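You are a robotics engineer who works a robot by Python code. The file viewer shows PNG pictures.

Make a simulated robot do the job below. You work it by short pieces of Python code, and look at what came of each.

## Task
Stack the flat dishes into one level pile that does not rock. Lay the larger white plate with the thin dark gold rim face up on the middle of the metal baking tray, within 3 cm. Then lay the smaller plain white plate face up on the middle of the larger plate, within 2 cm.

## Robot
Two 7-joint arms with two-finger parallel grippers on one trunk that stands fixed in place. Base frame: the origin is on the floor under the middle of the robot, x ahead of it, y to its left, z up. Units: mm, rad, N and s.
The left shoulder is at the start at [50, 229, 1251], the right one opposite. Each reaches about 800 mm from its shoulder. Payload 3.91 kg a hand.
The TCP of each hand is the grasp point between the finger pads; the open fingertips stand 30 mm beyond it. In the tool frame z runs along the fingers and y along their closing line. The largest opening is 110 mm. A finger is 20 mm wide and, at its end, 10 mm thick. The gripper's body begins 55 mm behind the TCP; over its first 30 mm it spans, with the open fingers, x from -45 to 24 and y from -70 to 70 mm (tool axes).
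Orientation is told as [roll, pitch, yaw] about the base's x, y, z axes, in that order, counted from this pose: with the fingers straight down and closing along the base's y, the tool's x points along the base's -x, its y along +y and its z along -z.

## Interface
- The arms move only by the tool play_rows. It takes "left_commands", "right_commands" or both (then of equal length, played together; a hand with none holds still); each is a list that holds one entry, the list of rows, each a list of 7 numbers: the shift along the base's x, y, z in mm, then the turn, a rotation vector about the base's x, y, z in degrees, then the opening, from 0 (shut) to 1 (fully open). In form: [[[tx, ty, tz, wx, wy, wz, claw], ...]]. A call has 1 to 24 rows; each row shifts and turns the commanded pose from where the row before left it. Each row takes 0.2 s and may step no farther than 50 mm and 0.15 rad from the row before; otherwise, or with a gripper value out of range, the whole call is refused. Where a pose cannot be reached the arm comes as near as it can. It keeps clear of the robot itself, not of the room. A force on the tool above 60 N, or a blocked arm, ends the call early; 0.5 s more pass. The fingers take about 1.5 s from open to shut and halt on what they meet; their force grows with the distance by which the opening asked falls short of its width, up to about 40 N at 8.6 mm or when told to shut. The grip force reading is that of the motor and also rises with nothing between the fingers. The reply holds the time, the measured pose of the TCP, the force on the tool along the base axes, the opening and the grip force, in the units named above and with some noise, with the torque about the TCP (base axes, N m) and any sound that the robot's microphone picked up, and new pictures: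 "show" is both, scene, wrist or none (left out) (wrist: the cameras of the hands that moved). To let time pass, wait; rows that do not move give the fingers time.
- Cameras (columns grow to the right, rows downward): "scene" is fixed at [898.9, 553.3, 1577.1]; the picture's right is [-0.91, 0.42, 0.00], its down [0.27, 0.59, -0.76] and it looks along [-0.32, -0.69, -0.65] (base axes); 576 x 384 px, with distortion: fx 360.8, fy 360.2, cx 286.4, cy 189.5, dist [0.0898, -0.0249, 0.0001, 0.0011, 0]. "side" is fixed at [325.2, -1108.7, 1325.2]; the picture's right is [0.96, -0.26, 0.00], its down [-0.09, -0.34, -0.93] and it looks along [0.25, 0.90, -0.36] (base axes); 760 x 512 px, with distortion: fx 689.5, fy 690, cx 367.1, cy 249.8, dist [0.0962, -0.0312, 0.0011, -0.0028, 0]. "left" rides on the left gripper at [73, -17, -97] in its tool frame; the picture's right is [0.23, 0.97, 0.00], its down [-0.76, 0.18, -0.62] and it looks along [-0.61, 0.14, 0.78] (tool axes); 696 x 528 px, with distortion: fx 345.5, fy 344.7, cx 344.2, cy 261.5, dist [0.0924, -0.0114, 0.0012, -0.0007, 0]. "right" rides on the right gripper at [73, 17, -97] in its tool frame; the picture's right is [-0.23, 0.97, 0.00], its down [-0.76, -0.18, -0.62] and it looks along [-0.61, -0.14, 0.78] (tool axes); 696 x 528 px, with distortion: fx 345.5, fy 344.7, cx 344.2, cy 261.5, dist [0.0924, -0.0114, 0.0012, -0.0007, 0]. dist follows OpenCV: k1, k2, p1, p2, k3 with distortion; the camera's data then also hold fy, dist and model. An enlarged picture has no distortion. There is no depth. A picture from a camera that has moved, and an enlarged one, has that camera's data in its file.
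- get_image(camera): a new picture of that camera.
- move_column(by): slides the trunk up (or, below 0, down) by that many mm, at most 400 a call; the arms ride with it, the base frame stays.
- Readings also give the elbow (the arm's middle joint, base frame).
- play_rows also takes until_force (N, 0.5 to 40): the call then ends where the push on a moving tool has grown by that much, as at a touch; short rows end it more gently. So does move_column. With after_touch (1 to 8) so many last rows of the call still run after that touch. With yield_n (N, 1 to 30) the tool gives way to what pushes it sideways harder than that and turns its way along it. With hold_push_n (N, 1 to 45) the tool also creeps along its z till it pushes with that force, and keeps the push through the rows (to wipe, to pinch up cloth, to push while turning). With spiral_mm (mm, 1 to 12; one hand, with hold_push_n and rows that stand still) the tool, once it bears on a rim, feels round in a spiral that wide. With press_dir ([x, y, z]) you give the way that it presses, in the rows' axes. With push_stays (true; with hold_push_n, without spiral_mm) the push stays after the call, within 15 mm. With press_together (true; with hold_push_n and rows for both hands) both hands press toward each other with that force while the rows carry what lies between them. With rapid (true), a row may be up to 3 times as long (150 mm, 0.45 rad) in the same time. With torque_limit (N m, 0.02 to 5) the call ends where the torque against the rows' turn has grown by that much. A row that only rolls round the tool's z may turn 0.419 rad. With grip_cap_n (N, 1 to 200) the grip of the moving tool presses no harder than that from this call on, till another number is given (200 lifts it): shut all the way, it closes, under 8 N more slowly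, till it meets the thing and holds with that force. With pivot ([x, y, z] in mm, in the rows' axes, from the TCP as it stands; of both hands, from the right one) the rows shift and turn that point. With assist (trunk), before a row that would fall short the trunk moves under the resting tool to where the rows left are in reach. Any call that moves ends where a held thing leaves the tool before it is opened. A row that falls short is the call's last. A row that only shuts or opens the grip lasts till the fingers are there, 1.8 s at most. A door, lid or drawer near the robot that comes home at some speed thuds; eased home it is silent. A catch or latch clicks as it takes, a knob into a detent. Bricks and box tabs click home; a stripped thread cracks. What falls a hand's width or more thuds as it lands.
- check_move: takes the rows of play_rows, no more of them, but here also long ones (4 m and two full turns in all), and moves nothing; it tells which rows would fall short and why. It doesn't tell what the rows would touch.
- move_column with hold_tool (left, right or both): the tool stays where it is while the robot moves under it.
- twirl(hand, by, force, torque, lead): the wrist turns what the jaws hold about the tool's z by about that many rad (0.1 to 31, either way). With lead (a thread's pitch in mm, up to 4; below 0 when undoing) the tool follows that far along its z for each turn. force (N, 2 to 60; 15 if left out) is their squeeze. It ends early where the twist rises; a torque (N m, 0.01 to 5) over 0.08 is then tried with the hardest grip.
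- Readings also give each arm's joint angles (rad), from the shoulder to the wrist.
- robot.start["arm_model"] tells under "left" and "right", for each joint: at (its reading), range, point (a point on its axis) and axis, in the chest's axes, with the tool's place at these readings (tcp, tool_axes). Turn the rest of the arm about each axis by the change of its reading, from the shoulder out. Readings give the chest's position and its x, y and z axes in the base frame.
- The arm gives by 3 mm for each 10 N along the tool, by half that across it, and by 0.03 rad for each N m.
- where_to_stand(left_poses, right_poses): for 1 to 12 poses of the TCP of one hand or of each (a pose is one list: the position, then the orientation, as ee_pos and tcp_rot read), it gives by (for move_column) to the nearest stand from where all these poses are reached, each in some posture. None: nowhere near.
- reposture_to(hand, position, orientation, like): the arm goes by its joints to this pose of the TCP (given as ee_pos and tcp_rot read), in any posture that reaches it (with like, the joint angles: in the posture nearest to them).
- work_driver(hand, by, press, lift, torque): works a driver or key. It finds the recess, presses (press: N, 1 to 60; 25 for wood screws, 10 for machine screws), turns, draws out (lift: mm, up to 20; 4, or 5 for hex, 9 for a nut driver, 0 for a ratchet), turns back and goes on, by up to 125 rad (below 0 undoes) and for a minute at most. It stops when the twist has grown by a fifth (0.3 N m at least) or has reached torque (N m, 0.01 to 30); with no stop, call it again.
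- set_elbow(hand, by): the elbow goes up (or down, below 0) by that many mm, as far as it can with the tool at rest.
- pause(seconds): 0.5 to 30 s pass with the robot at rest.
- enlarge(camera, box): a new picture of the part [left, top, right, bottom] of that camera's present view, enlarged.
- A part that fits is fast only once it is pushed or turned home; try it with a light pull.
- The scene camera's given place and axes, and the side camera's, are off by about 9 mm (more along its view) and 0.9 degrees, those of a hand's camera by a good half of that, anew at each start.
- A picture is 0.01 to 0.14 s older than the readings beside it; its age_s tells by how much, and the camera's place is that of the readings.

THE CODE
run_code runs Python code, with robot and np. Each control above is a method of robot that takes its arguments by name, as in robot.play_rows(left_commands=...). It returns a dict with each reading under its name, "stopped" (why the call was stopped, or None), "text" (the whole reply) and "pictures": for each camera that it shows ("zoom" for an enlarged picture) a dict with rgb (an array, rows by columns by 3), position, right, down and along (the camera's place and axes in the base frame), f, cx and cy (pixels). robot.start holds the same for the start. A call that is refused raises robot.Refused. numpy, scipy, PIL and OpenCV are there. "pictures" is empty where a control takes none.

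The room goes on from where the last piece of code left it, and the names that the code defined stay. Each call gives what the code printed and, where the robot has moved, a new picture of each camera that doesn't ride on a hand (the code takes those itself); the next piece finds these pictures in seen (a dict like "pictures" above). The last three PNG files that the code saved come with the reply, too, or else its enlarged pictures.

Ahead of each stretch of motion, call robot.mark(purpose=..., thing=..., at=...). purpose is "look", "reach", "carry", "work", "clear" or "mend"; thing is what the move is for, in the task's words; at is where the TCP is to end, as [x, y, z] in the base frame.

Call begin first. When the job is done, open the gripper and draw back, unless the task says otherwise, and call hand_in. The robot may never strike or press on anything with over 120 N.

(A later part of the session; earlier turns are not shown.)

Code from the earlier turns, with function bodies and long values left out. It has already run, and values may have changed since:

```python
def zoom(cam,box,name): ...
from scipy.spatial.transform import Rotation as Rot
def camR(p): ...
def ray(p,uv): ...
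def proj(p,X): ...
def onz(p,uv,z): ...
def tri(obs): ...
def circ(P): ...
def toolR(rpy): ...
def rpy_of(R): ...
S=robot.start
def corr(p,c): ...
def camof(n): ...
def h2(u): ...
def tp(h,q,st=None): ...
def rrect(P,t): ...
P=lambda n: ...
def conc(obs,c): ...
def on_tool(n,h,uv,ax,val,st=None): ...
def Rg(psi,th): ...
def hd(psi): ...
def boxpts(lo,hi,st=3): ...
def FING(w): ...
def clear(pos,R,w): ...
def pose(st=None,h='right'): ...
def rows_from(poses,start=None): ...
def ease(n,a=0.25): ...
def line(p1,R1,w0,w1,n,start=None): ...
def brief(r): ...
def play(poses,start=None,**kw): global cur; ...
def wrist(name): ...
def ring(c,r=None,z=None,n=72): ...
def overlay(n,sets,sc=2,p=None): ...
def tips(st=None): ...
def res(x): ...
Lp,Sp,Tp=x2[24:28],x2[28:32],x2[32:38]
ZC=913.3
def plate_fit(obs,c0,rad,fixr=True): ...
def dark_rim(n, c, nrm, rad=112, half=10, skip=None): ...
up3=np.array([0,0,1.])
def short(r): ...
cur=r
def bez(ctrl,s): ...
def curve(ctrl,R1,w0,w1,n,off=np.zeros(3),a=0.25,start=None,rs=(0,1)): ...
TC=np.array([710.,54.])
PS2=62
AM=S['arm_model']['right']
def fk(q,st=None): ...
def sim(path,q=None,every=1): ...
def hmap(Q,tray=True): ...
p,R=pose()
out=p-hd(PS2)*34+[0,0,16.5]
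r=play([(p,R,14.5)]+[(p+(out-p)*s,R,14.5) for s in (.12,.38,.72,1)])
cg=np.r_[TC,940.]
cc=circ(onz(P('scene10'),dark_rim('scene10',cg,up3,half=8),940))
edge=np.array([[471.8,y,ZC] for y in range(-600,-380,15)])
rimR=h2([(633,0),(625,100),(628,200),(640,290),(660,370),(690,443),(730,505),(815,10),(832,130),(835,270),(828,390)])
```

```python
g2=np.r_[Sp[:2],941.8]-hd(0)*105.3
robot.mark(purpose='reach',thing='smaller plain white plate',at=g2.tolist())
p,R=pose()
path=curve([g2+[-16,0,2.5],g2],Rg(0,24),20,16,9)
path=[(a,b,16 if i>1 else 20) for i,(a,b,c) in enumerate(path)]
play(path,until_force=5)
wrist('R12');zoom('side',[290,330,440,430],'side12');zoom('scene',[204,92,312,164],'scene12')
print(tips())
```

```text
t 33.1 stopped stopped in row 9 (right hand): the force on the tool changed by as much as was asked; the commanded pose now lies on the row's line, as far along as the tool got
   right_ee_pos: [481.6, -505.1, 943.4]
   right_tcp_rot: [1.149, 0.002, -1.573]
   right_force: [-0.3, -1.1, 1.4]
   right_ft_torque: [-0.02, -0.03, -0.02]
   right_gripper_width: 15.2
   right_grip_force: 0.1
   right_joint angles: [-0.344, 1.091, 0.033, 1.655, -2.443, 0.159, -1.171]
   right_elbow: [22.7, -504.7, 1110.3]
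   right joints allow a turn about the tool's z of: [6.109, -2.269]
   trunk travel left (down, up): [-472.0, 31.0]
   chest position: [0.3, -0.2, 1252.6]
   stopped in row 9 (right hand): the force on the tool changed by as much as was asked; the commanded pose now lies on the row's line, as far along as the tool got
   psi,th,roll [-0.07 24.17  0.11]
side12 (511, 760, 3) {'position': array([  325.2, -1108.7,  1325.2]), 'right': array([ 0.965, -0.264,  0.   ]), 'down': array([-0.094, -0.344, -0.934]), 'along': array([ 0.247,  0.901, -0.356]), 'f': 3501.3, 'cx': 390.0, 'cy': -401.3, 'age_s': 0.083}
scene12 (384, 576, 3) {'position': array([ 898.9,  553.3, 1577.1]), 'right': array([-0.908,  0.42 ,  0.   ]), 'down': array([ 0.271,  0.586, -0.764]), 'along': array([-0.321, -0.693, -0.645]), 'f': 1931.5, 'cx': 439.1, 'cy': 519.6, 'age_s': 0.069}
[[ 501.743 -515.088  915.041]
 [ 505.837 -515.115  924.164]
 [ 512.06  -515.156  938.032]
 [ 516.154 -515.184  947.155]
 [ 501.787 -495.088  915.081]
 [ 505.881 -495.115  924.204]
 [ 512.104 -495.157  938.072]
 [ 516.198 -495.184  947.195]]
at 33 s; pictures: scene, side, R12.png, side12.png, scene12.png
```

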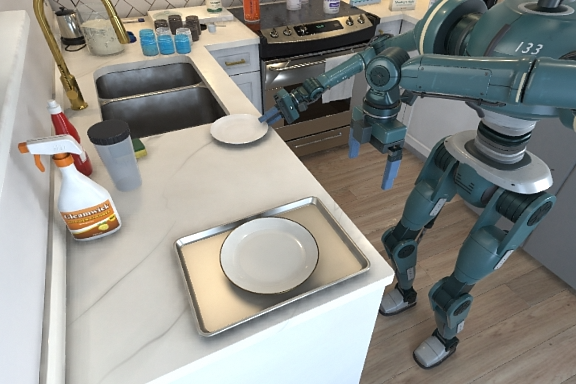

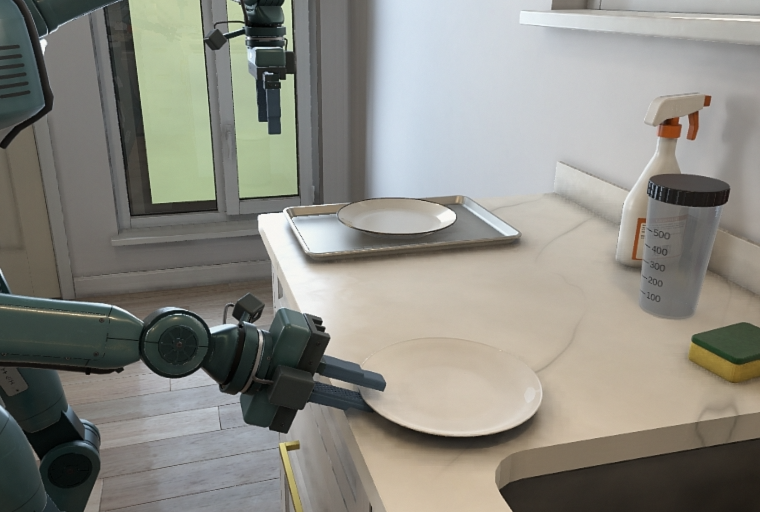

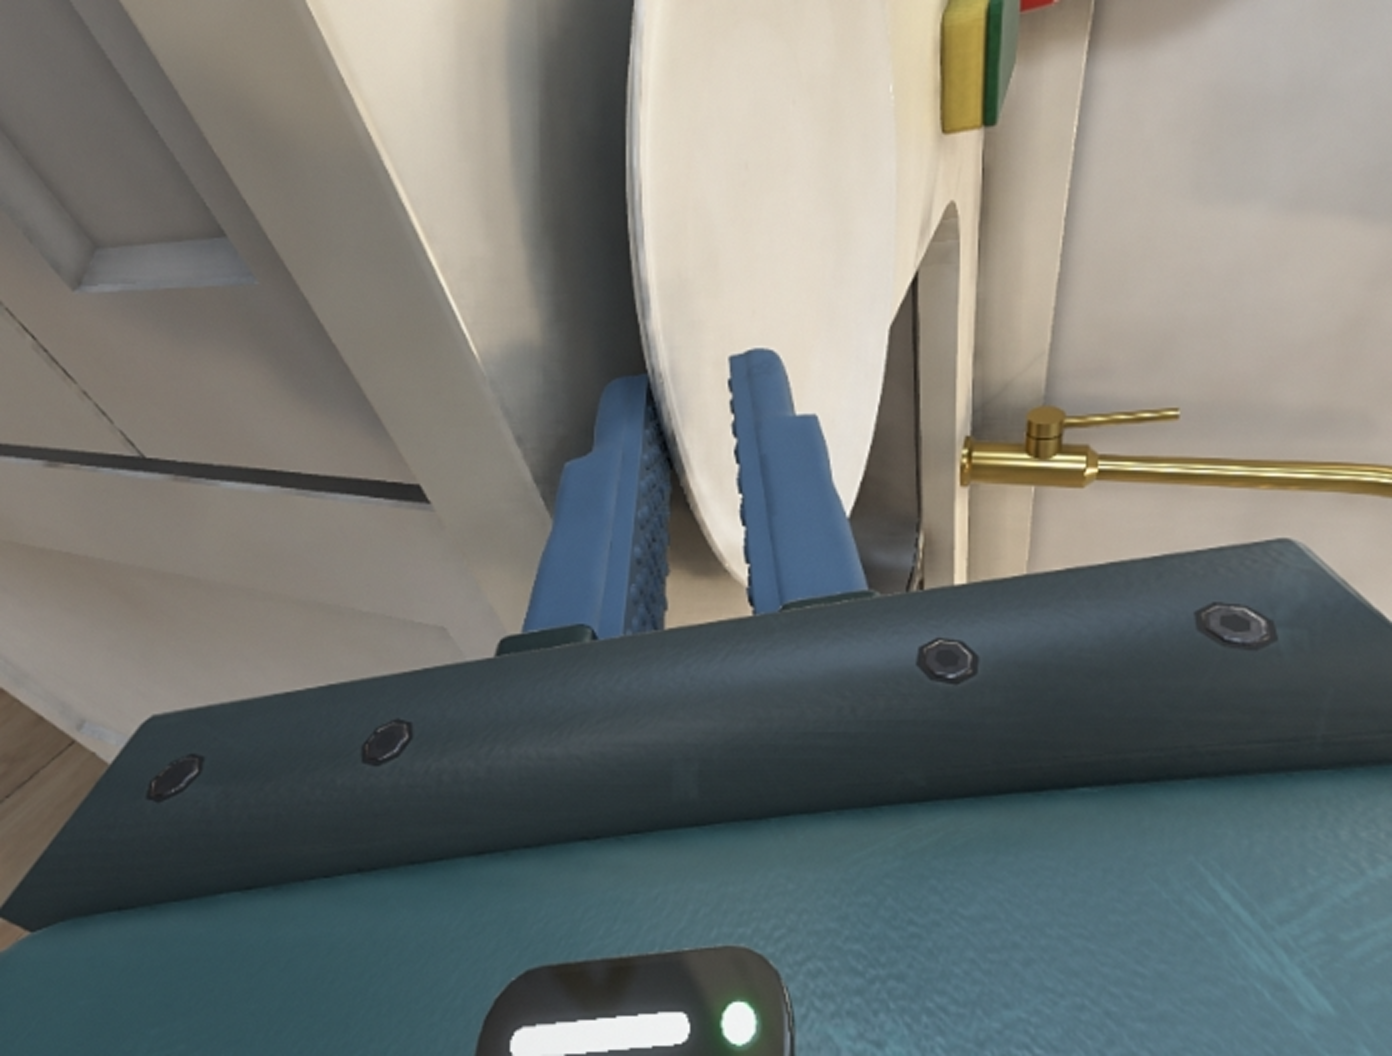

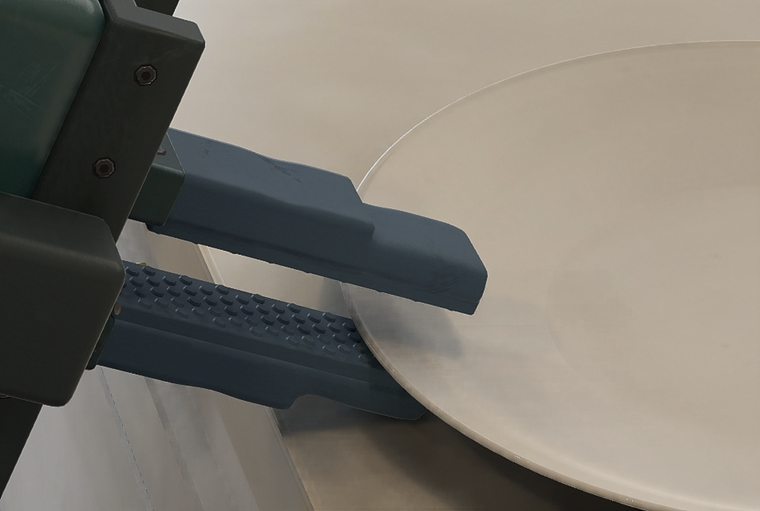

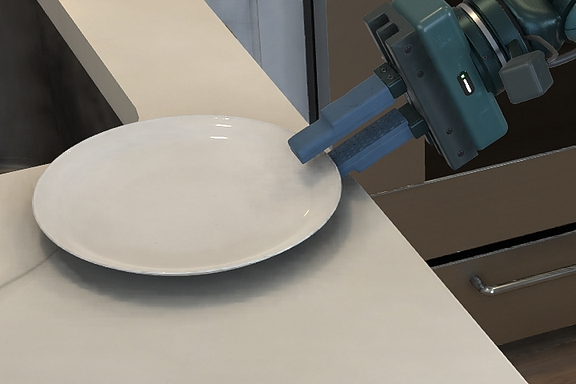

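```python
p,R=pose()
robot.mark(purpose='reach',thing='smaller plain white plate',at=p.tolist())
r=play([(p,R,0)]);wrist('R13')
if r['stopped'] is None and 1<r['right_gripper_width']<9 and np.linalg.norm(r['right_force'])<20:
    p,R=pose();up=p+[0,0,22]
    robot.mark(purpose='carry',thing='smaller plain white plate',at=up.tolist())
    play(line(up,R,0,0,5))
    wrist('R14');zoom('side',[290,290,560,460],'side14');zoom('scene',[198,92,306,164],'scene14')
```

```text
t 34.7 stopped None
   right_ee_pos: [480.3, -503.3, 943.6]
   right_tcp_rot: [1.138, 0.001, -1.573]
   right_force: [-0.2, -0.2, -0.3]
   right_mean force: [0.08, 0.27, 0.01]
   right_ft_torque: [-0.01, 0.37, -0.01]
   right_gripper_width: 3.4
   right_grip_force: 40.2
   right_joint angles: [-0.349, 1.096, 0.037, 1.662, -2.44, 0.171, -1.169]
   right_elbow: [19.9, -504.0, 1117.3]
   right joints allow a turn about the tool's z of: [6.109, -2.269]
   trunk travel left (down, up): [-472.0, 31.0]
   chest position: [0.7, -0.5, 1252.6]
   psi,th,roll [-0.1  24.8   0.06]
t 36.6 stopped None
   right_ee_pos: [480.2, -504.1, 963.3]
   right_tcp_rot: [1.15, -0.001, -1.575]
   right_force: [-0.6, 1.0, -3.9]
   right_ft_torque: [0.0, 0.38, -0.02]
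   right_gripper_width: 3.4
   right_grip_force: 40.0
   right_joint angles: [-0.398, 1.115, 0.113, 1.712, -2.433, 0.202, -1.157]
   right_elbow: [15.3, -508.7, 1121.3]
   right joints allow a turn about the tool's z of: [6.109, -2.269]
   trunk travel left (down, up): [-472.0, 31.0]
   chest position: [0.8, -0.6, 1252.6]
   psi,th,roll [-0.27 24.11 -0.06]
side14 (511, 760, 3) {'position': array([  325.2, -1108.7,  1325.2]), 'right': array([ 0.965, -0.264,  0.   ]), 'down': array([-0.094, -0.344, -0.934]), 'along': array([ 0.247,  0.901, -0.356]), 'f': 1949.3, 'cx': 217.4, 'cy': -95.1, 'age_s': 0.049}
scene14 (384, 576, 3) {'position': array([ 898.9,  553.3, 1577.1]), 'right': array([-0.908,  0.42 ,  0.   ]), 'down': array([ 0.271,  0.586, -0.764]), 'along': array([-0.321, -0.693, -0.645]), 'f': 1933.0, 'cx': 471.2, 'cy': 519.8, 'age_s': 0.102}
at 37 s; pictures: scene, side, R14.png, side14.png, scene14.png
```

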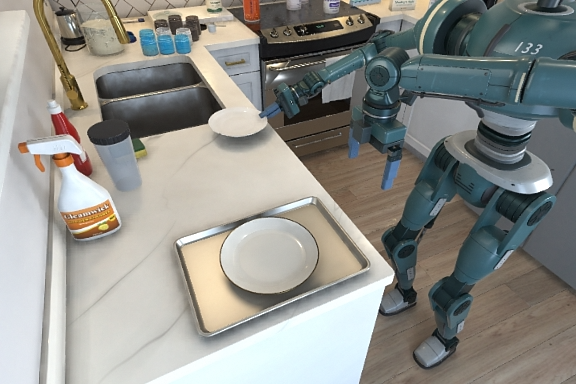

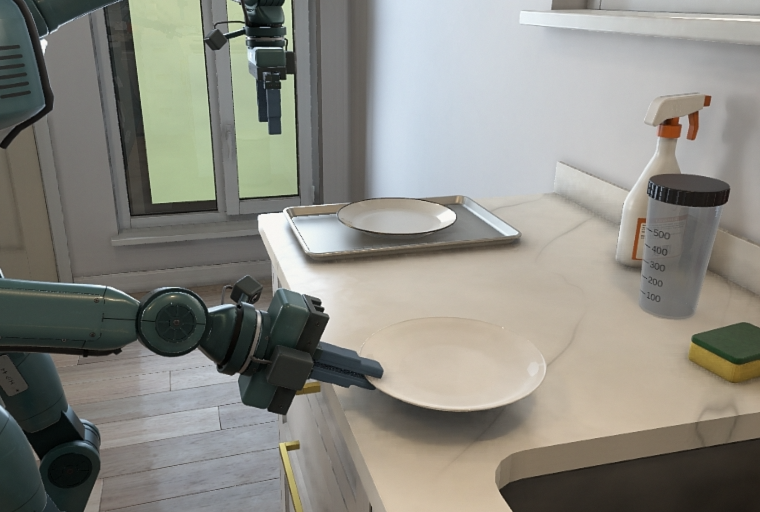

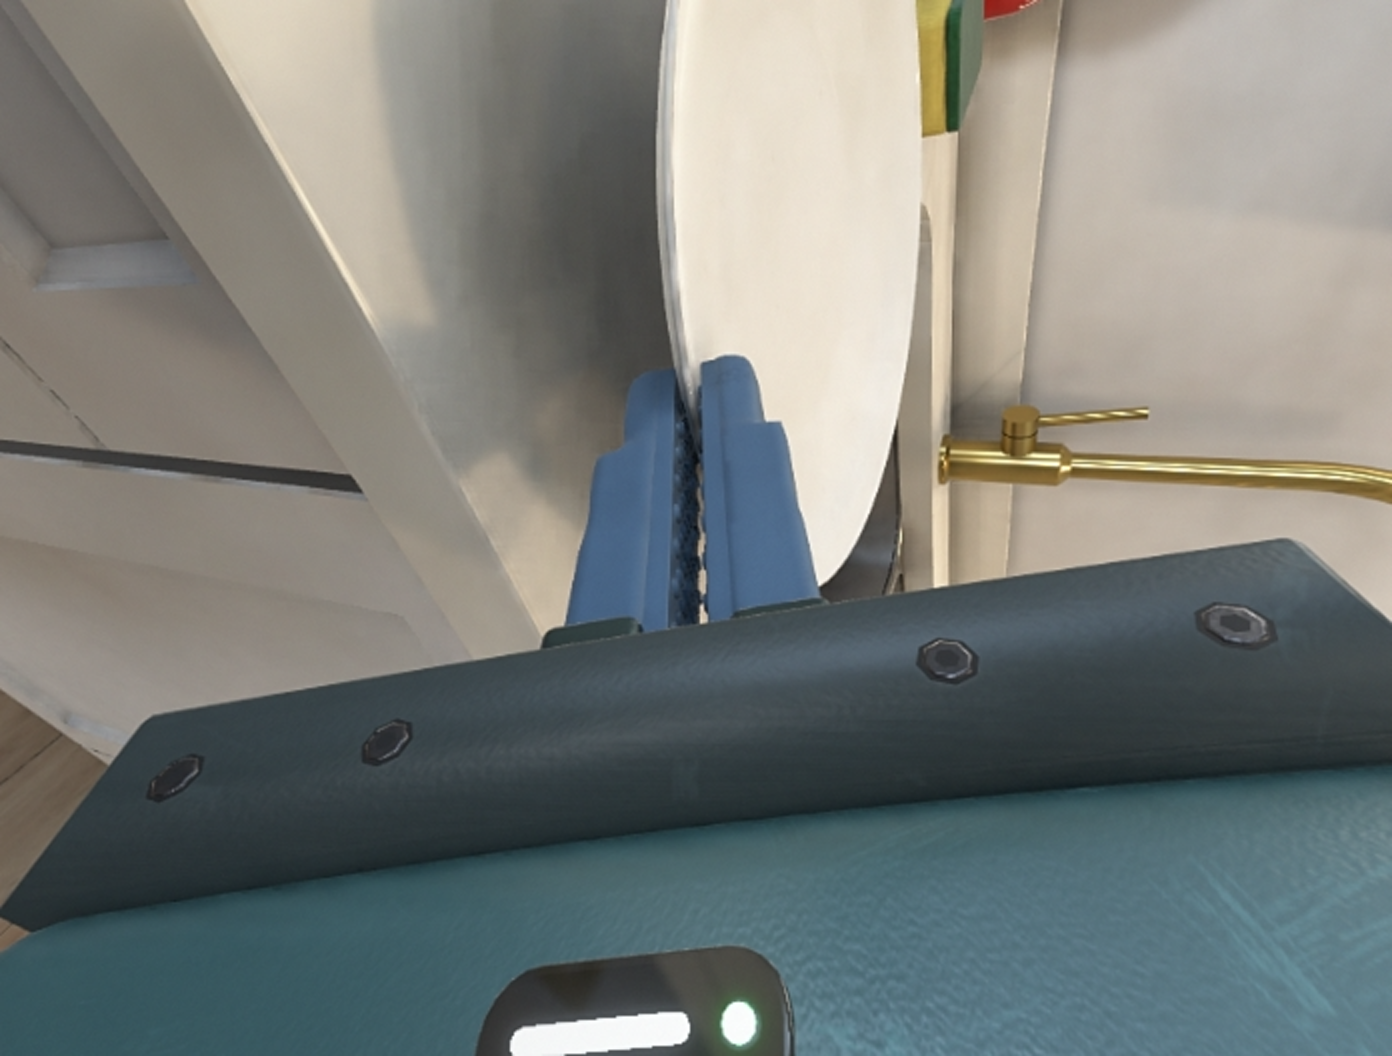

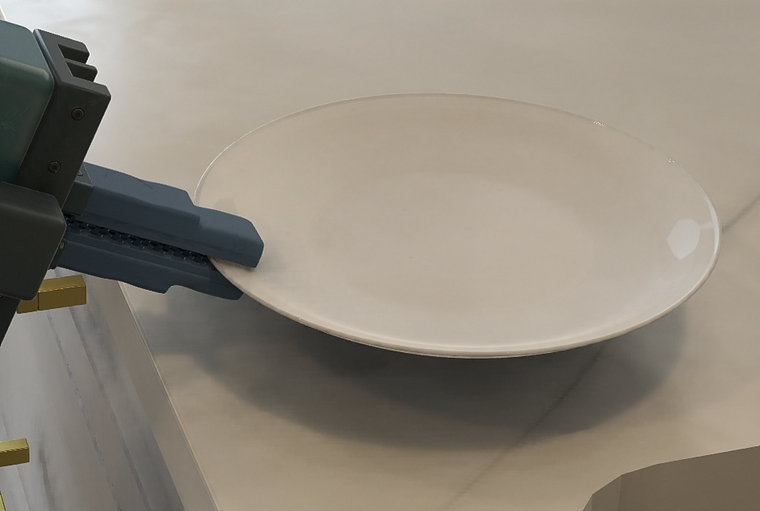

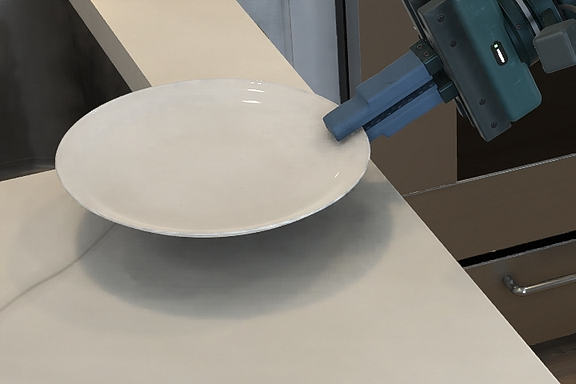

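```python
obs=[('side14',[(196,190),(215,160),(260,127),(330,103),(430,93),(520,102),(597,123),(671,160),(710,202),(721,238),(706,283),(660,321),(580,348),(480,358),(380,348),(300,324),(245,294)]),
('scene14',[(55,162),(68,130),(105,103),(160,85),(225,79),(290,88),(330,101),(371,150),(358,183),(320,211),(260,232),(200,237),(140,231),(90,210),(63,186)])]
c14,n14=plate_fit(obs,[590,-503,957,0.001,0.001],100)
p,R=pose();sT=(c14-p)@R;snT=n14@R;print(sT,snT)
d=-R[:,2]+n14*(R[:,2]@n14);d/=np.linalg.norm(d);print('edge in tool',(c14+100*d-p)@R)
zoom('side',[325,170,475,270],'side15');zoom('scene',[205,208,335,303],'scene15')
cg=np.r_[710.3,52.5,940.]
cL,nL=plate_fit([(n,dark_rim(n,cg,up3,half=12)) for n in('side15','scene15')],[*cg,0.001,0.001],112)
```

```text
centre [ 590.331 -502.991  960.473] tilt 1.0 toward 165.0 rms 0.42
[  1.574  42.406 101.673] [ 0.003  0.906 -0.424]
edge in tool [ 1.42   0.032 11.095]
side15 (511, 760, 3) {'position': array([  325.2, -1108.7,  1325.2]), 'right': array([ 0.965, -0.264,  0.   ]), 'down': array([-0.094, -0.344, -0.934]), 'along': array([ 0.247,  0.901, -0.356]), 'f': 3495.6, 'cx': 213.3, 'cy': 406.3, 'age_s': 0.049}
scene15 (384, 576, 3) {'position': array([ 898.9,  553.3, 1577.1]), 'right': array([-0.908,  0.42 ,  0.   ]), 'down': array([ 0.271,  0.586, -0.764]), 'along': array([-0.321, -0.693, -0.645]), 'f': 1469.3, 'cx': 354.3, 'cy': -75.1, 'age_s': 0.102}
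centre [710.503  54.329 941.884] tilt 0.2 toward -157.0 rms 0.49
at 37 s; pictures: side15.png, scene15.png
```

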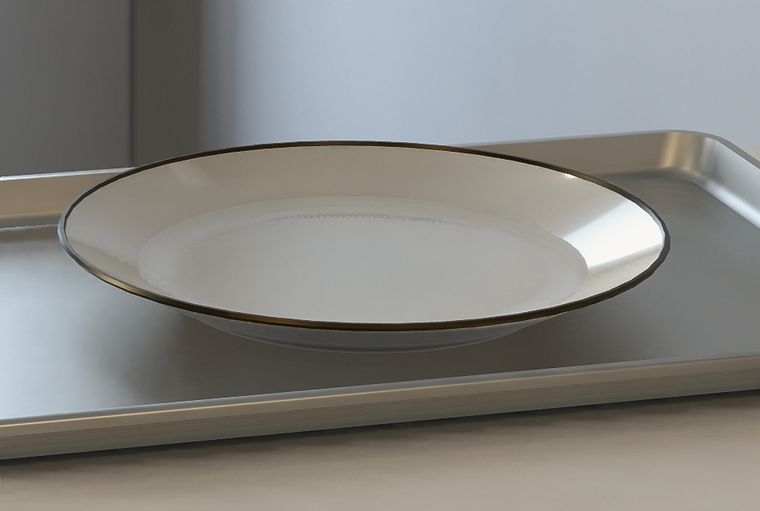

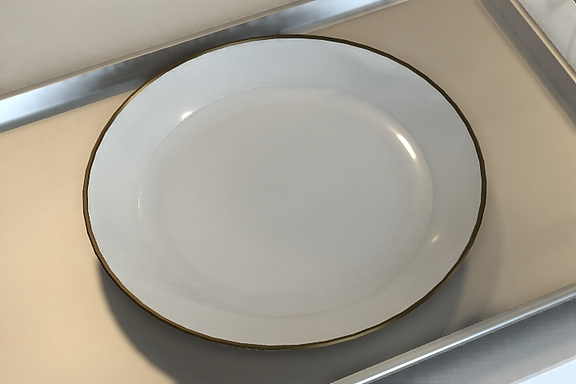

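```python
CL=np.array([710.4,54.2])
def hmap(Q,tray=True):
    h=np.where((Q[:,0]>467)&(Q[:,1]<215),ZC,0.)
    d=rrect(Q,Tp)
    h=np.where(d<1,np.interp(d,[-16,-7,1],[ZC+2.5,Tp[5]+1,Tp[5]+1]),h)
    rr=np.linalg.norm(Q[:,:2]-CL,axis=1)
    return np.where(rr<113.5,np.interp(rr,[0,70,77,82.8,111,113.5],[920,920,922,926.4,942.3,942]),h)
def splate(p,R):
    c=p+R@sT;nrm=R@snT;a=np.cross(nrm,[0,1,0]);a/=np.linalg.norm(a);b=np.cross(nrm,a);t=np.linspace(0,2*np.pi,90)
    Q=np.concatenate([c+r*(np.outer(np.cos(t),a)+np.outer(np.sin(t),b))+nrm*(np.interp(r,[57,60,83,99.5],[0,3,11,18.5])-20) for r in np.linspace(57,99.5,15)])
    return float((Q[:,2]-hmap(Q)).min())
PS4=40
R2=Rg(PS4,31)
fin=np.r_[CL,948.];endc=fin+[0,0,14]
path=curve([c14+[10,50,65],endc+[-20,-80,75],endc],R2,0,0,20,off=sT)
for q in path: print(q[0].round(0),np.round(clear(q[0],q[1],3.4),1),round(splate(q[0],q[1]),1))
pe=fin-R2@sT;print(pe,clear(pe,R2,3.4),clear(pe,R2,12),splate(pe,R2))
sim(path,every=4)
ck=robot.check_move(right_commands=[rows_from(path+[(pe,R2,0)])])['text'];print(ck)
ok=min(min(clear(a,b,3.4)+[splate(a,b)]) for a,b,c in path)>10
if 'every row' in ck and ok:
    robot.mark(purpose='carry',thing='smaller plain white plate',at=pe.tolist())
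    play(path)
    wrist('R16');zoom('side',[300,150,470,264],'side16');zoom('scene',[205,198,345,298],'scene16')
```

```text
[ 481. -503.  965.] [935.9  29.2] 28.3
[ 482. -496.  972.] [942.9  36. ] 35.0
[ 486. -482.  982.] [953.   45.7] 44.6
[ 492. -459.  993.] [154.1  56. ] 54.5
[ 499. -429. 1002.] [144.7  65.2] 63.0
[ 508. -396. 1009.] [129.6  72.4] 69.2
[ 517. -363. 1015.] [111.3  77.7] 73.4
[ 527. -330. 1019.] [95.6 81.6] 76.2
[ 536. -297. 1022.] [82.8 84.2] 77.6
[ 546. -263. 1023.] [84.7 85.6] 77.9
[ 557. -229. 1024.] [85.8 86. ] 77.1
[ 567. -196. 1023.] [85.7 85.1] 61.8
[ 578. -162. 1021.] [84.3 82.9] 43.4
[ 589. -128. 1017.] [81.3 79.1] 38.1
[ 600.  -95. 1012.] [76.2 57.1] 33.0
[ 610.  -64. 1004.] [57.8 62.5] 29.5
[619. -41. 994.] [43.8 26.6] 32.0
[624. -26. 985.] [35.4 24.5] 24.1
[627. -19. 980.] [29.8 22.8] 17.5
[628. -17. 978.] [28.1 22. ] 14.8
[627.92  -17.064 964.016] [14.120986775995334, 8.048705649814906] [14.120986775995334, 3.124302889519413] 0.7984155312569783
0 [ 481. -503.  965.] [-0.4   1.11  0.11  1.72 -2.43  0.21 -1.16] [  17. -509. 1121.] [936.  31.]
4 [ 499. -429. 1002.] [-0.26  1.13  0.03  1.88 -2.45  0.38 -1.14] [  37. -510. 1120.] [145.  67.]
8 [ 536. -297. 1022.] [ 0.2   0.95 -0.33  1.96 -2.49  0.66 -1.23] [ 106. -477. 1073.] [83. 86.]
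12 [ 578. -162. 1021.] [ 0.52  0.64 -0.59  1.83 -2.52  0.82 -1.35] [ 191. -405. 1038.] [84. 84.]
16 [619. -41. 994.] [ 0.71  0.34 -0.77  1.49 -2.48  0.77 -1.51] [ 255. -321. 1037.] [44. 28.]
19 [628. -17. 978.] [ 0.74  0.28 -0.81  1.37 -2.44  0.71 -1.58] [ 265. -302. 1040.] [28. 24.]
every row is in reach
t 41.1 stopped None
   right_ee_pos: [627.7, -17.7, 979.4]
   right_tcp_rot: [1.03, -0.007, -0.87]
   right_force: [0.2, 0.2, -3.5]
   right_ft_torque: [-0.23, 0.3, 0.01]
   right_gripper_width: 3.4
   right_grip_force: 40.3
   right_joint angles: [0.757, 0.293, -0.831, 1.372, -2.429, 0.707, -1.573]
   right_elbow: [267.1, -304.2, 1041.6]
   right joints allow a turn about the tool's z of: [2.967, -2.793]
   trunk travel left (down, up): [-472.0, 31.0]
   chest position: [0.8, -0.2, 1252.6]
   psi,th,roll [39.91 30.98 -0.4 ]
side16 (511, 760, 3) {'position': array([  325.2, -1108.7,  1325.2]), 'right': array([ 0.965, -0.264,  0.   ]), 'down': array([-0.094, -0.344, -0.934]), 'along': array([ 0.247,  0.901, -0.356]), 'f': 3087.4, 'cx': 299.7, 'cy': 446.6, 'age_s': 0.098}
scene16 (384, 576, 3) {'position': array([ 898.9,  553.3, 1577.1]), 'right': array([-0.908,  0.42 ,  0.   ]), 'down': array([ 0.271,  0.586, -0.764]), 'along': array([-0.321, -0.693, -0.645]), 'f': 1394.6, 'cx': 331.7, 'cy': -32.9, 'age_s': 0.085}
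at 41 s; pictures: scene, side, R16.png, side16.png, scene16.png
```

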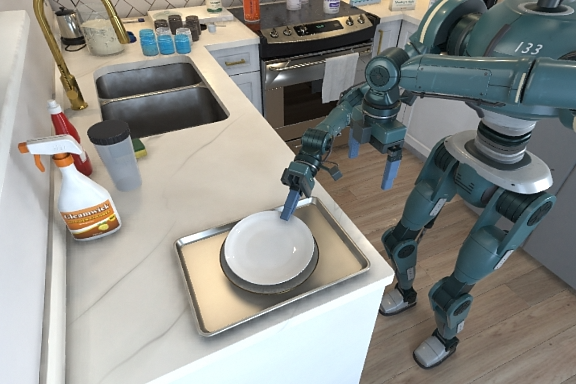

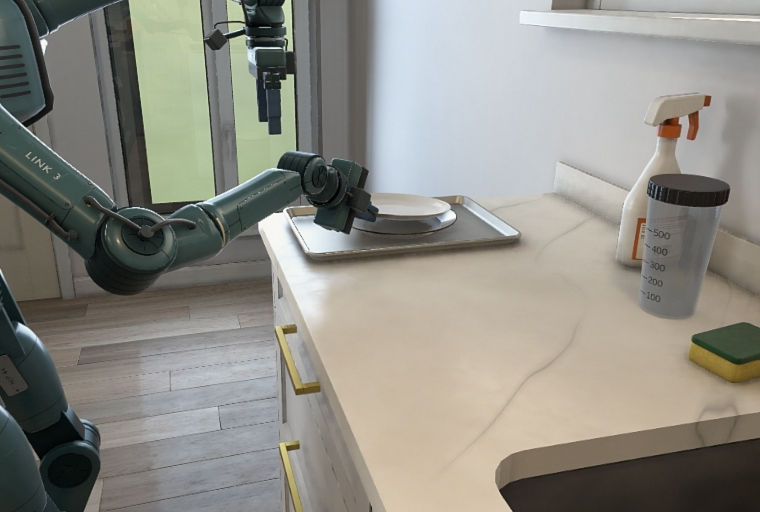

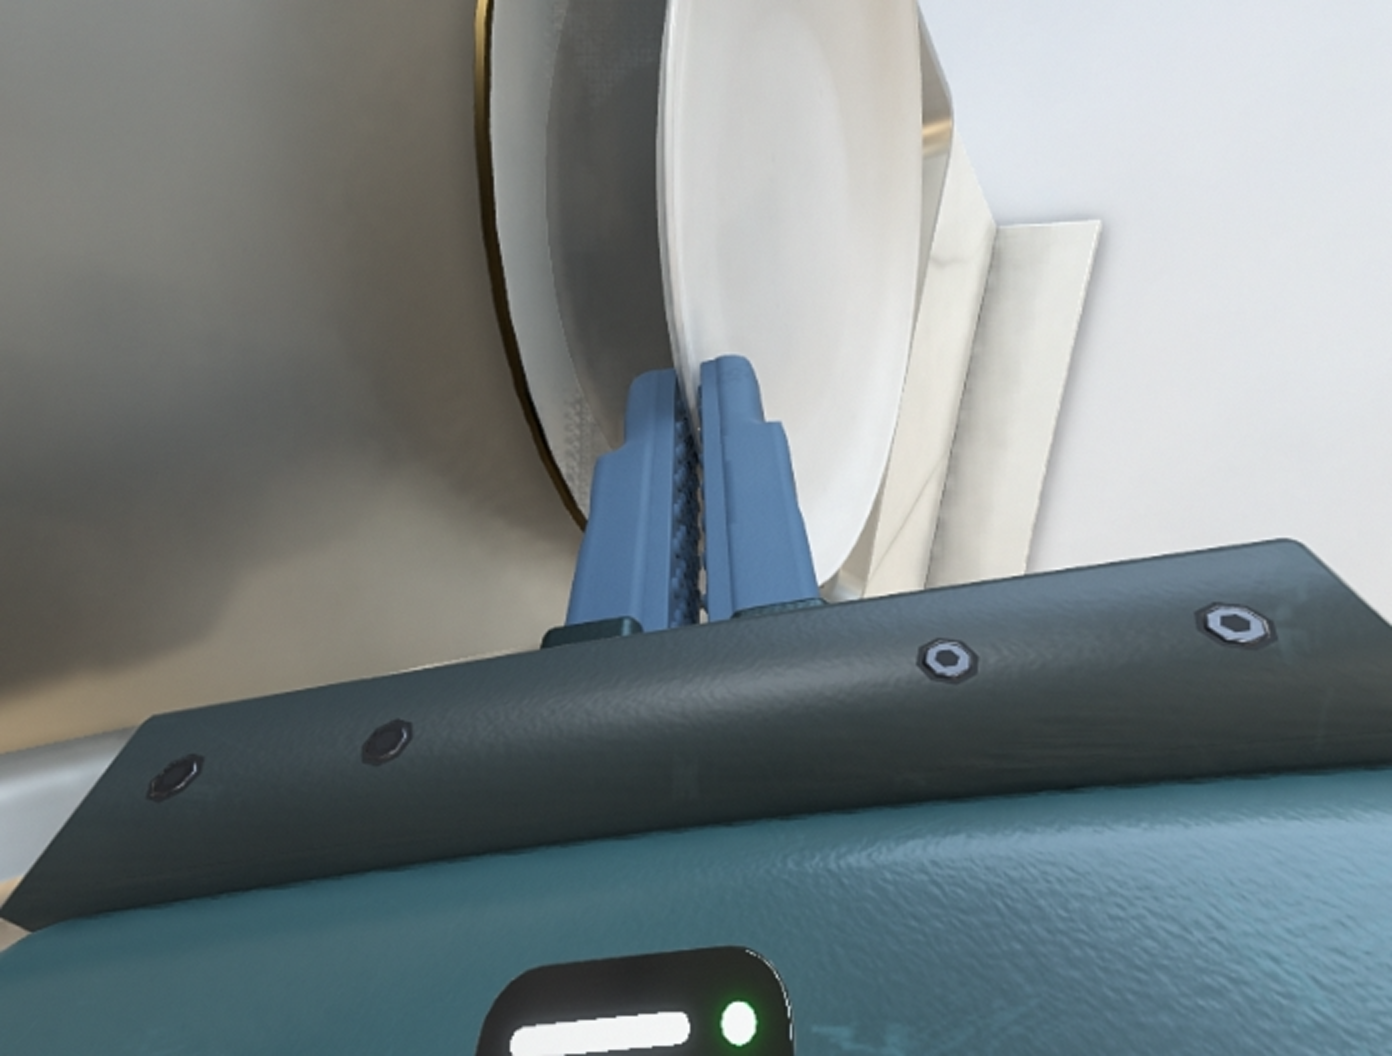

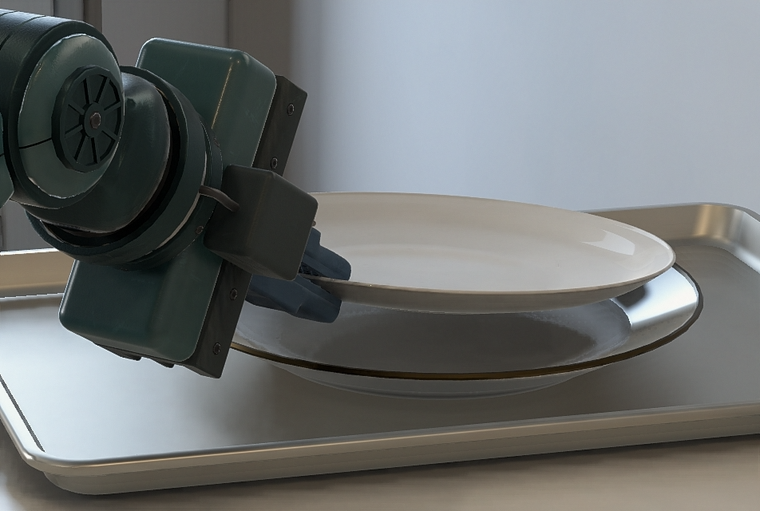

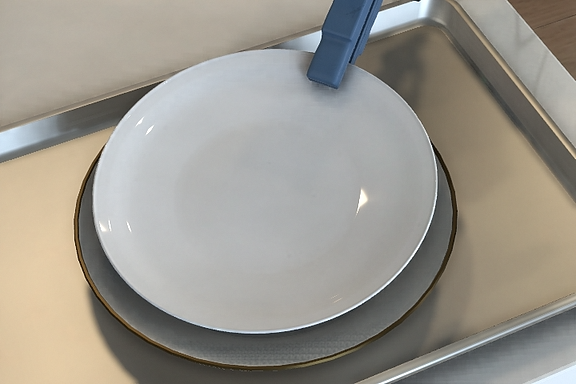

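```python
obs=[('side16',[(320,193),(400,193.5),(480,198.5),(560,208.5),(630,226),(665,242),(676,257),(660,272),(610,286),(540,293),(460,293),(400,289),(350,283)]),
('scene16',[(92,197),(101,152),(130,108),(180,71),(230,54),(280,49),(370,72),(410,107),(433,150),(438,190),(423,243),(385,287),(330,320),(260,334),(200,326),(150,303),(110,262)])]
p,R=pose();cg=p+R@sT;print(cg)
c16,n16=plate_fit(obs,[*cg,0.08,0.07],100)
dxy=CL-(c16[:2]*.6+cg[:2]*.4);print(dxy)
if np.linalg.norm(dxy)<5:
    dz=np.cumsum([2.5,3.5,3,2.4,1.8,1.4,1.2,1,1,1]);fr=[.25,.6,.85,1,1,1,1,1,1,1]
    play([(p+np.r_[dxy*f,-d],R,0) for d,f in zip(dz,fr)],until_force=2)
    wrist('R17');zoom('side',[335,170,465,257],'side17');zoom('scene',[205,198,345,298],'scene17')
    p,R=pose();print(p+R@sT,clear(p,R,3.4),splate(p,R))
```

```text
[710.065  53.701 963.401]
centre [709.883  53.633 963.944] tilt 5.6 toward 48.0 rms 0.28
[0.444 0.54 ]
t 43.4 stopped stopped in row 9 (right hand): the force on the tool changed by as much as was asked; the commanded pose now lies on the row's line, as far along as the tool got
   right_ee_pos: [629.4, -17.3, 963.5]
   right_tcp_rot: [1.041, 0.003, -0.871]
   right_force: [-0.4, -0.1, -1.8]
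   right_ft_torque: [-0.07, 0.17, -0.01]
   right_gripper_width: 3.4
   right_grip_force: 40.1
   right_joint angles: [0.742, 0.288, -0.84, 1.333, -2.412, 0.653, -1.597]
   right_elbow: [264.1, -306.2, 1041.8]
   right joints allow a turn about the tool's z of: [2.967, -2.793]
   trunk travel left (down, up): [-472.0, 31.0]
   chest position: [0.7, -0.3, 1252.6]
   stopped in row 9 (right hand): the force on the tool changed by as much as was asked; the commanded pose now lies on the row's line, as far along as the tool got
   psi,th,roll [40.2  30.35  0.17]
side17 (511, 760, 3) {'position': array([  325.2, -1108.7,  1325.2]), 'right': array([ 0.965, -0.264,  0.   ]), 'down': array([-0.094, -0.344, -0.934]), 'along': array([ 0.247,  0.901, -0.356]), 'f': 4035.7, 'cx': 187.5, 'cy': 467.6, 'age_s': 0.104}
scene17 (384, 576, 3) {'position': array([ 898.9,  553.3, 1577.1]), 'right': array([-0.908,  0.42 ,  0.   ]), 'down': array([ 0.271,  0.586, -0.764]), 'along': array([-0.321, -0.693, -0.645]), 'f': 1394.6, 'cx': 331.7, 'cy': -32.9, 'age_s': 0.091}
[711.866  54.247 948.717] [12.673322772661777, 8.365681696536853] 1.899616650081498
at 43 s; pictures: scene, side, R17.png, side17.png, scene17.png
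```

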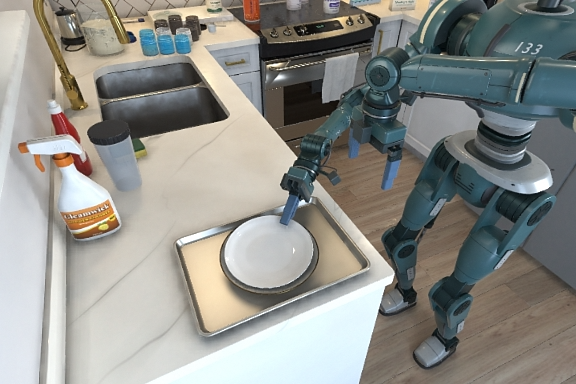

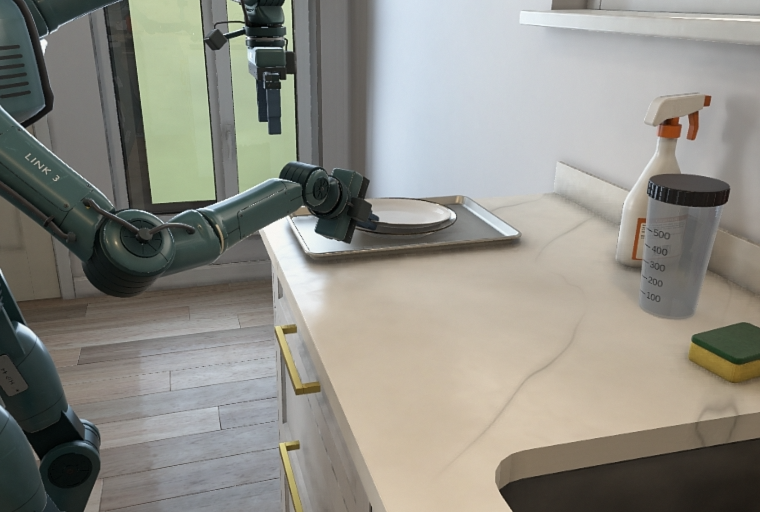

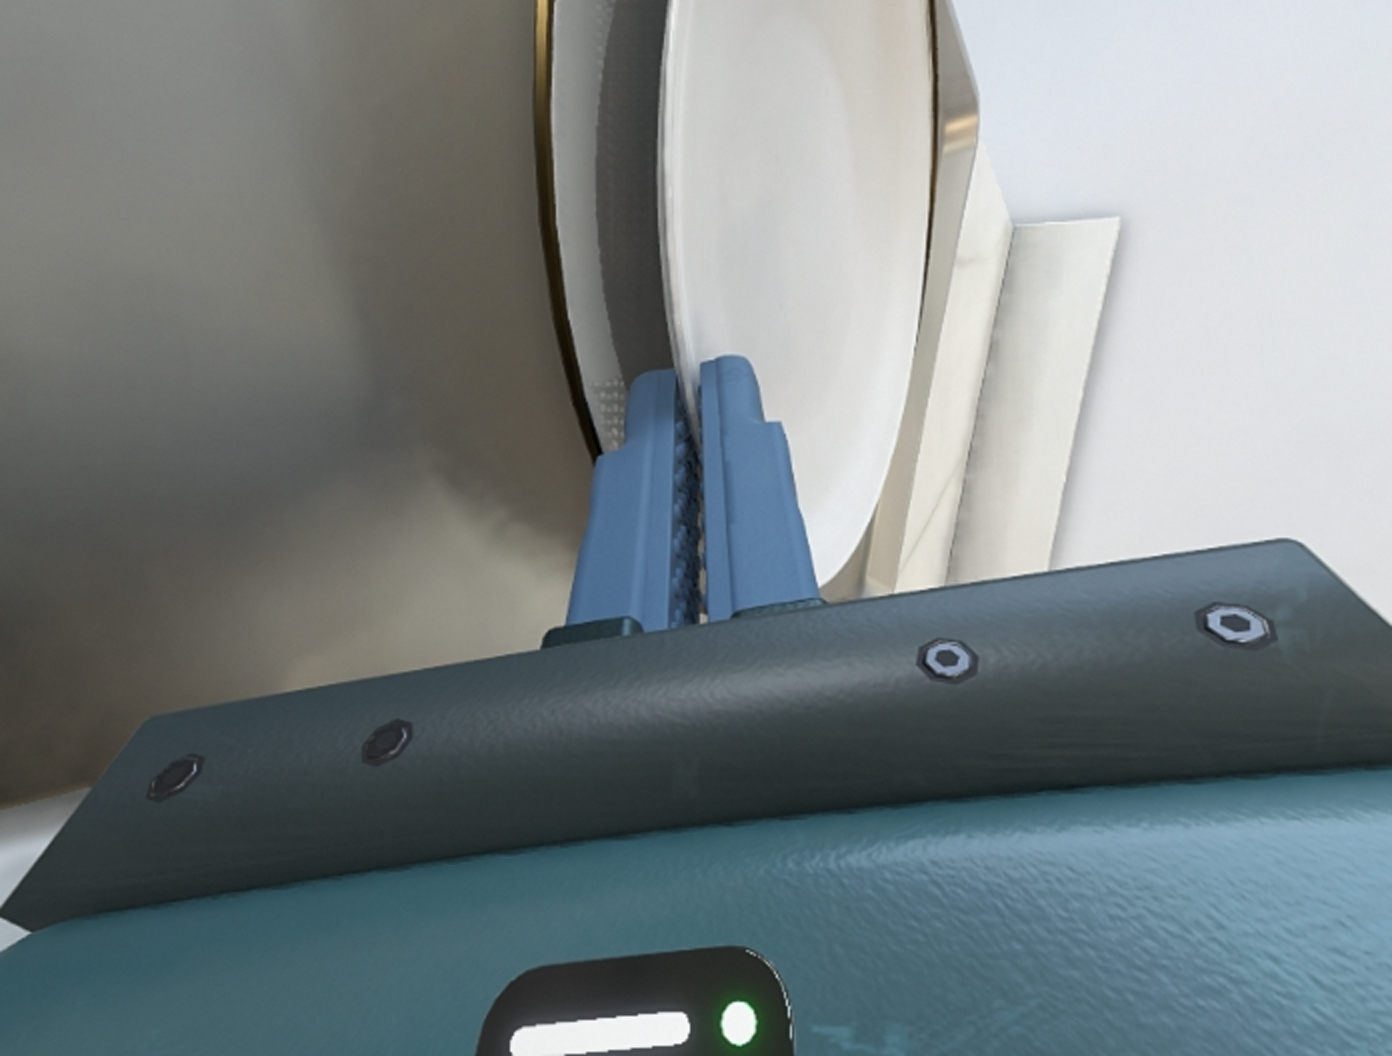

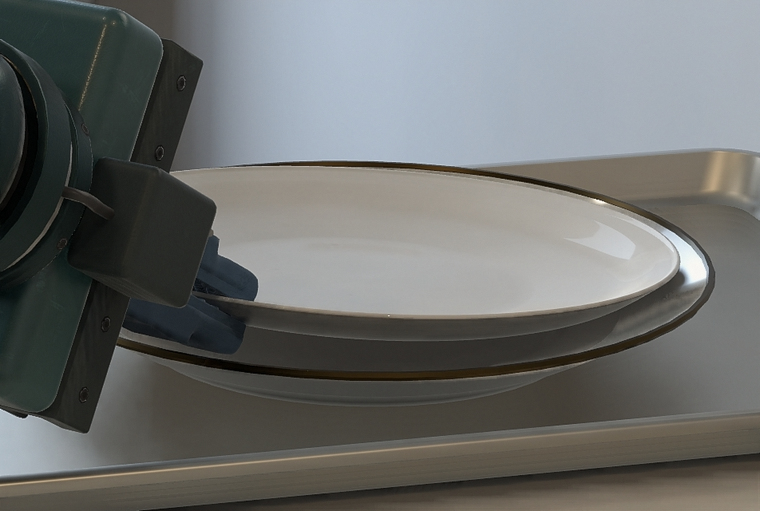

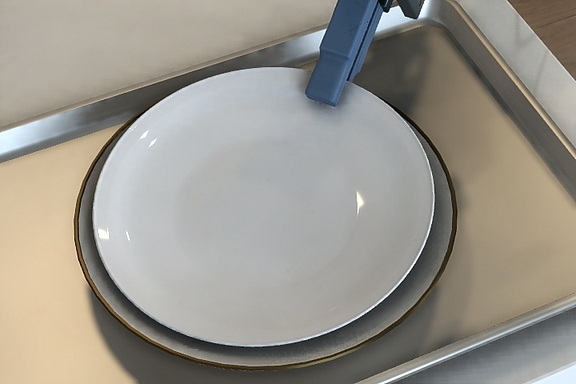

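```python
p,R=pose();W=14.
C=p+R@np.array([0,-W/2,30]);rC=-(C[:2]-CL)@hd(PS4)[:2];print(rC,C,clear(p,R,W))
path=[(p,R,W)]
for dr,th in ((1,33),(3,37),(5.5,41),(8.5,43.5),(11.5,44.5),(14.5,45),(18,45),(23,45)):
    Rk=Rg(PS4,th);Ck=C-hd(PS4)*dr;pk=Ck-Rk@np.array([0,-W/2,30])
    pk[2]+=2.0-clear(pk,Rk,W)[1];path.append((pk,Rk,W));print(pk,(pk+Rk@np.array([0,-W/2,30]))[2].round(1),clear(pk,Rk,W))
pk=pk-hd(PS4)*7+[0,0,7];path.append((pk,Rk,W))
ck=robot.check_move(right_commands=[rows_from(path)])['text'];print(ck)
if 'every row' in ck:
    robot.mark(purpose='clear',thing='smaller plain white plate',at=pk.tolist())
    play(path)
    wrist('R18');zoom('side',[335,170,465,257],'side18');zoom('scene',[205,198,345,298],'scene18')
```

```text
85.65925353997501 [646.456  -2.857 942.299] [12.673322772661777, 2.297617673611967]
[629.337 -17.221 964.727] 942.5 [17.514826520445467, 2.0]
[629.031 -17.478 967.199] 943.6 [25.41318938374411, 2.0]
[628.417 -17.994 969.781] 944.8 [33.481841408938976, 2.0]
[626.966 -19.211 972.109] 946.4 [39.25905636497748, 2.0]
[625.014 -20.849 974.029] 948.0 [42.560284654508905, 2.0]
[622.89  -22.631 975.825] 949.7 [45.0471028261486, 2.0]
[620.209 -24.881 977.526] 951.4 [46.7485286151624, 2.0]
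[616.378 -28.095 974.477] 948.3 [43.69938516135858, 2.0]
every row is in reach
t 46.1 stopped None
   right_ee_pos: [611.7, -32.5, 983.0]
   right_tcp_rot: [0.775, -0.006, -0.875]
   right_force: [-0.3, -0.6, -0.7]
   right_ft_torque: [-0.01, -0.02, 0.01]
   right_gripper_width: 14.3
   right_grip_force: 0.0
   right_joint angles: [0.855, 0.316, -0.876, 1.412, -2.382, 1.023, -1.497]
   right_elbow: [285.7, -311.7, 1066.0]
   right joints allow a turn about the tool's z of: [5.061, -3.142]
   trunk travel left (down, up): [-472.0, 31.0]
   chest position: [0.5, -0.2, 1252.6]
   psi,th,roll [39.52 45.59 -0.34]
side18 (511, 760, 3) {'position': array([  325.2, -1108.7,  1325.2]), 'right': array([ 0.965, -0.264,  0.   ]), 'down': array([-0.094, -0.344, -0.934]), 'along': array([ 0.247,  0.901, -0.356]), 'f': 4035.7, 'cx': 187.5, 'cy': 467.6, 'age_s': 0.07}
scene18 (384, 576, 3) {'position': array([ 898.9,  553.3, 1577.1]), 'right': array([-0.908,  0.42 ,  0.   ]), 'down': array([ 0.271,  0.586, -0.764]), 'along': array([-0.321, -0.693, -0.645]), 'f': 1394.6, 'cx': 331.7, 'cy': -32.9, 'age_s': 0.057}
at 46 s; pictures: scene, side, R18.png, side18.png, scene18.png
```

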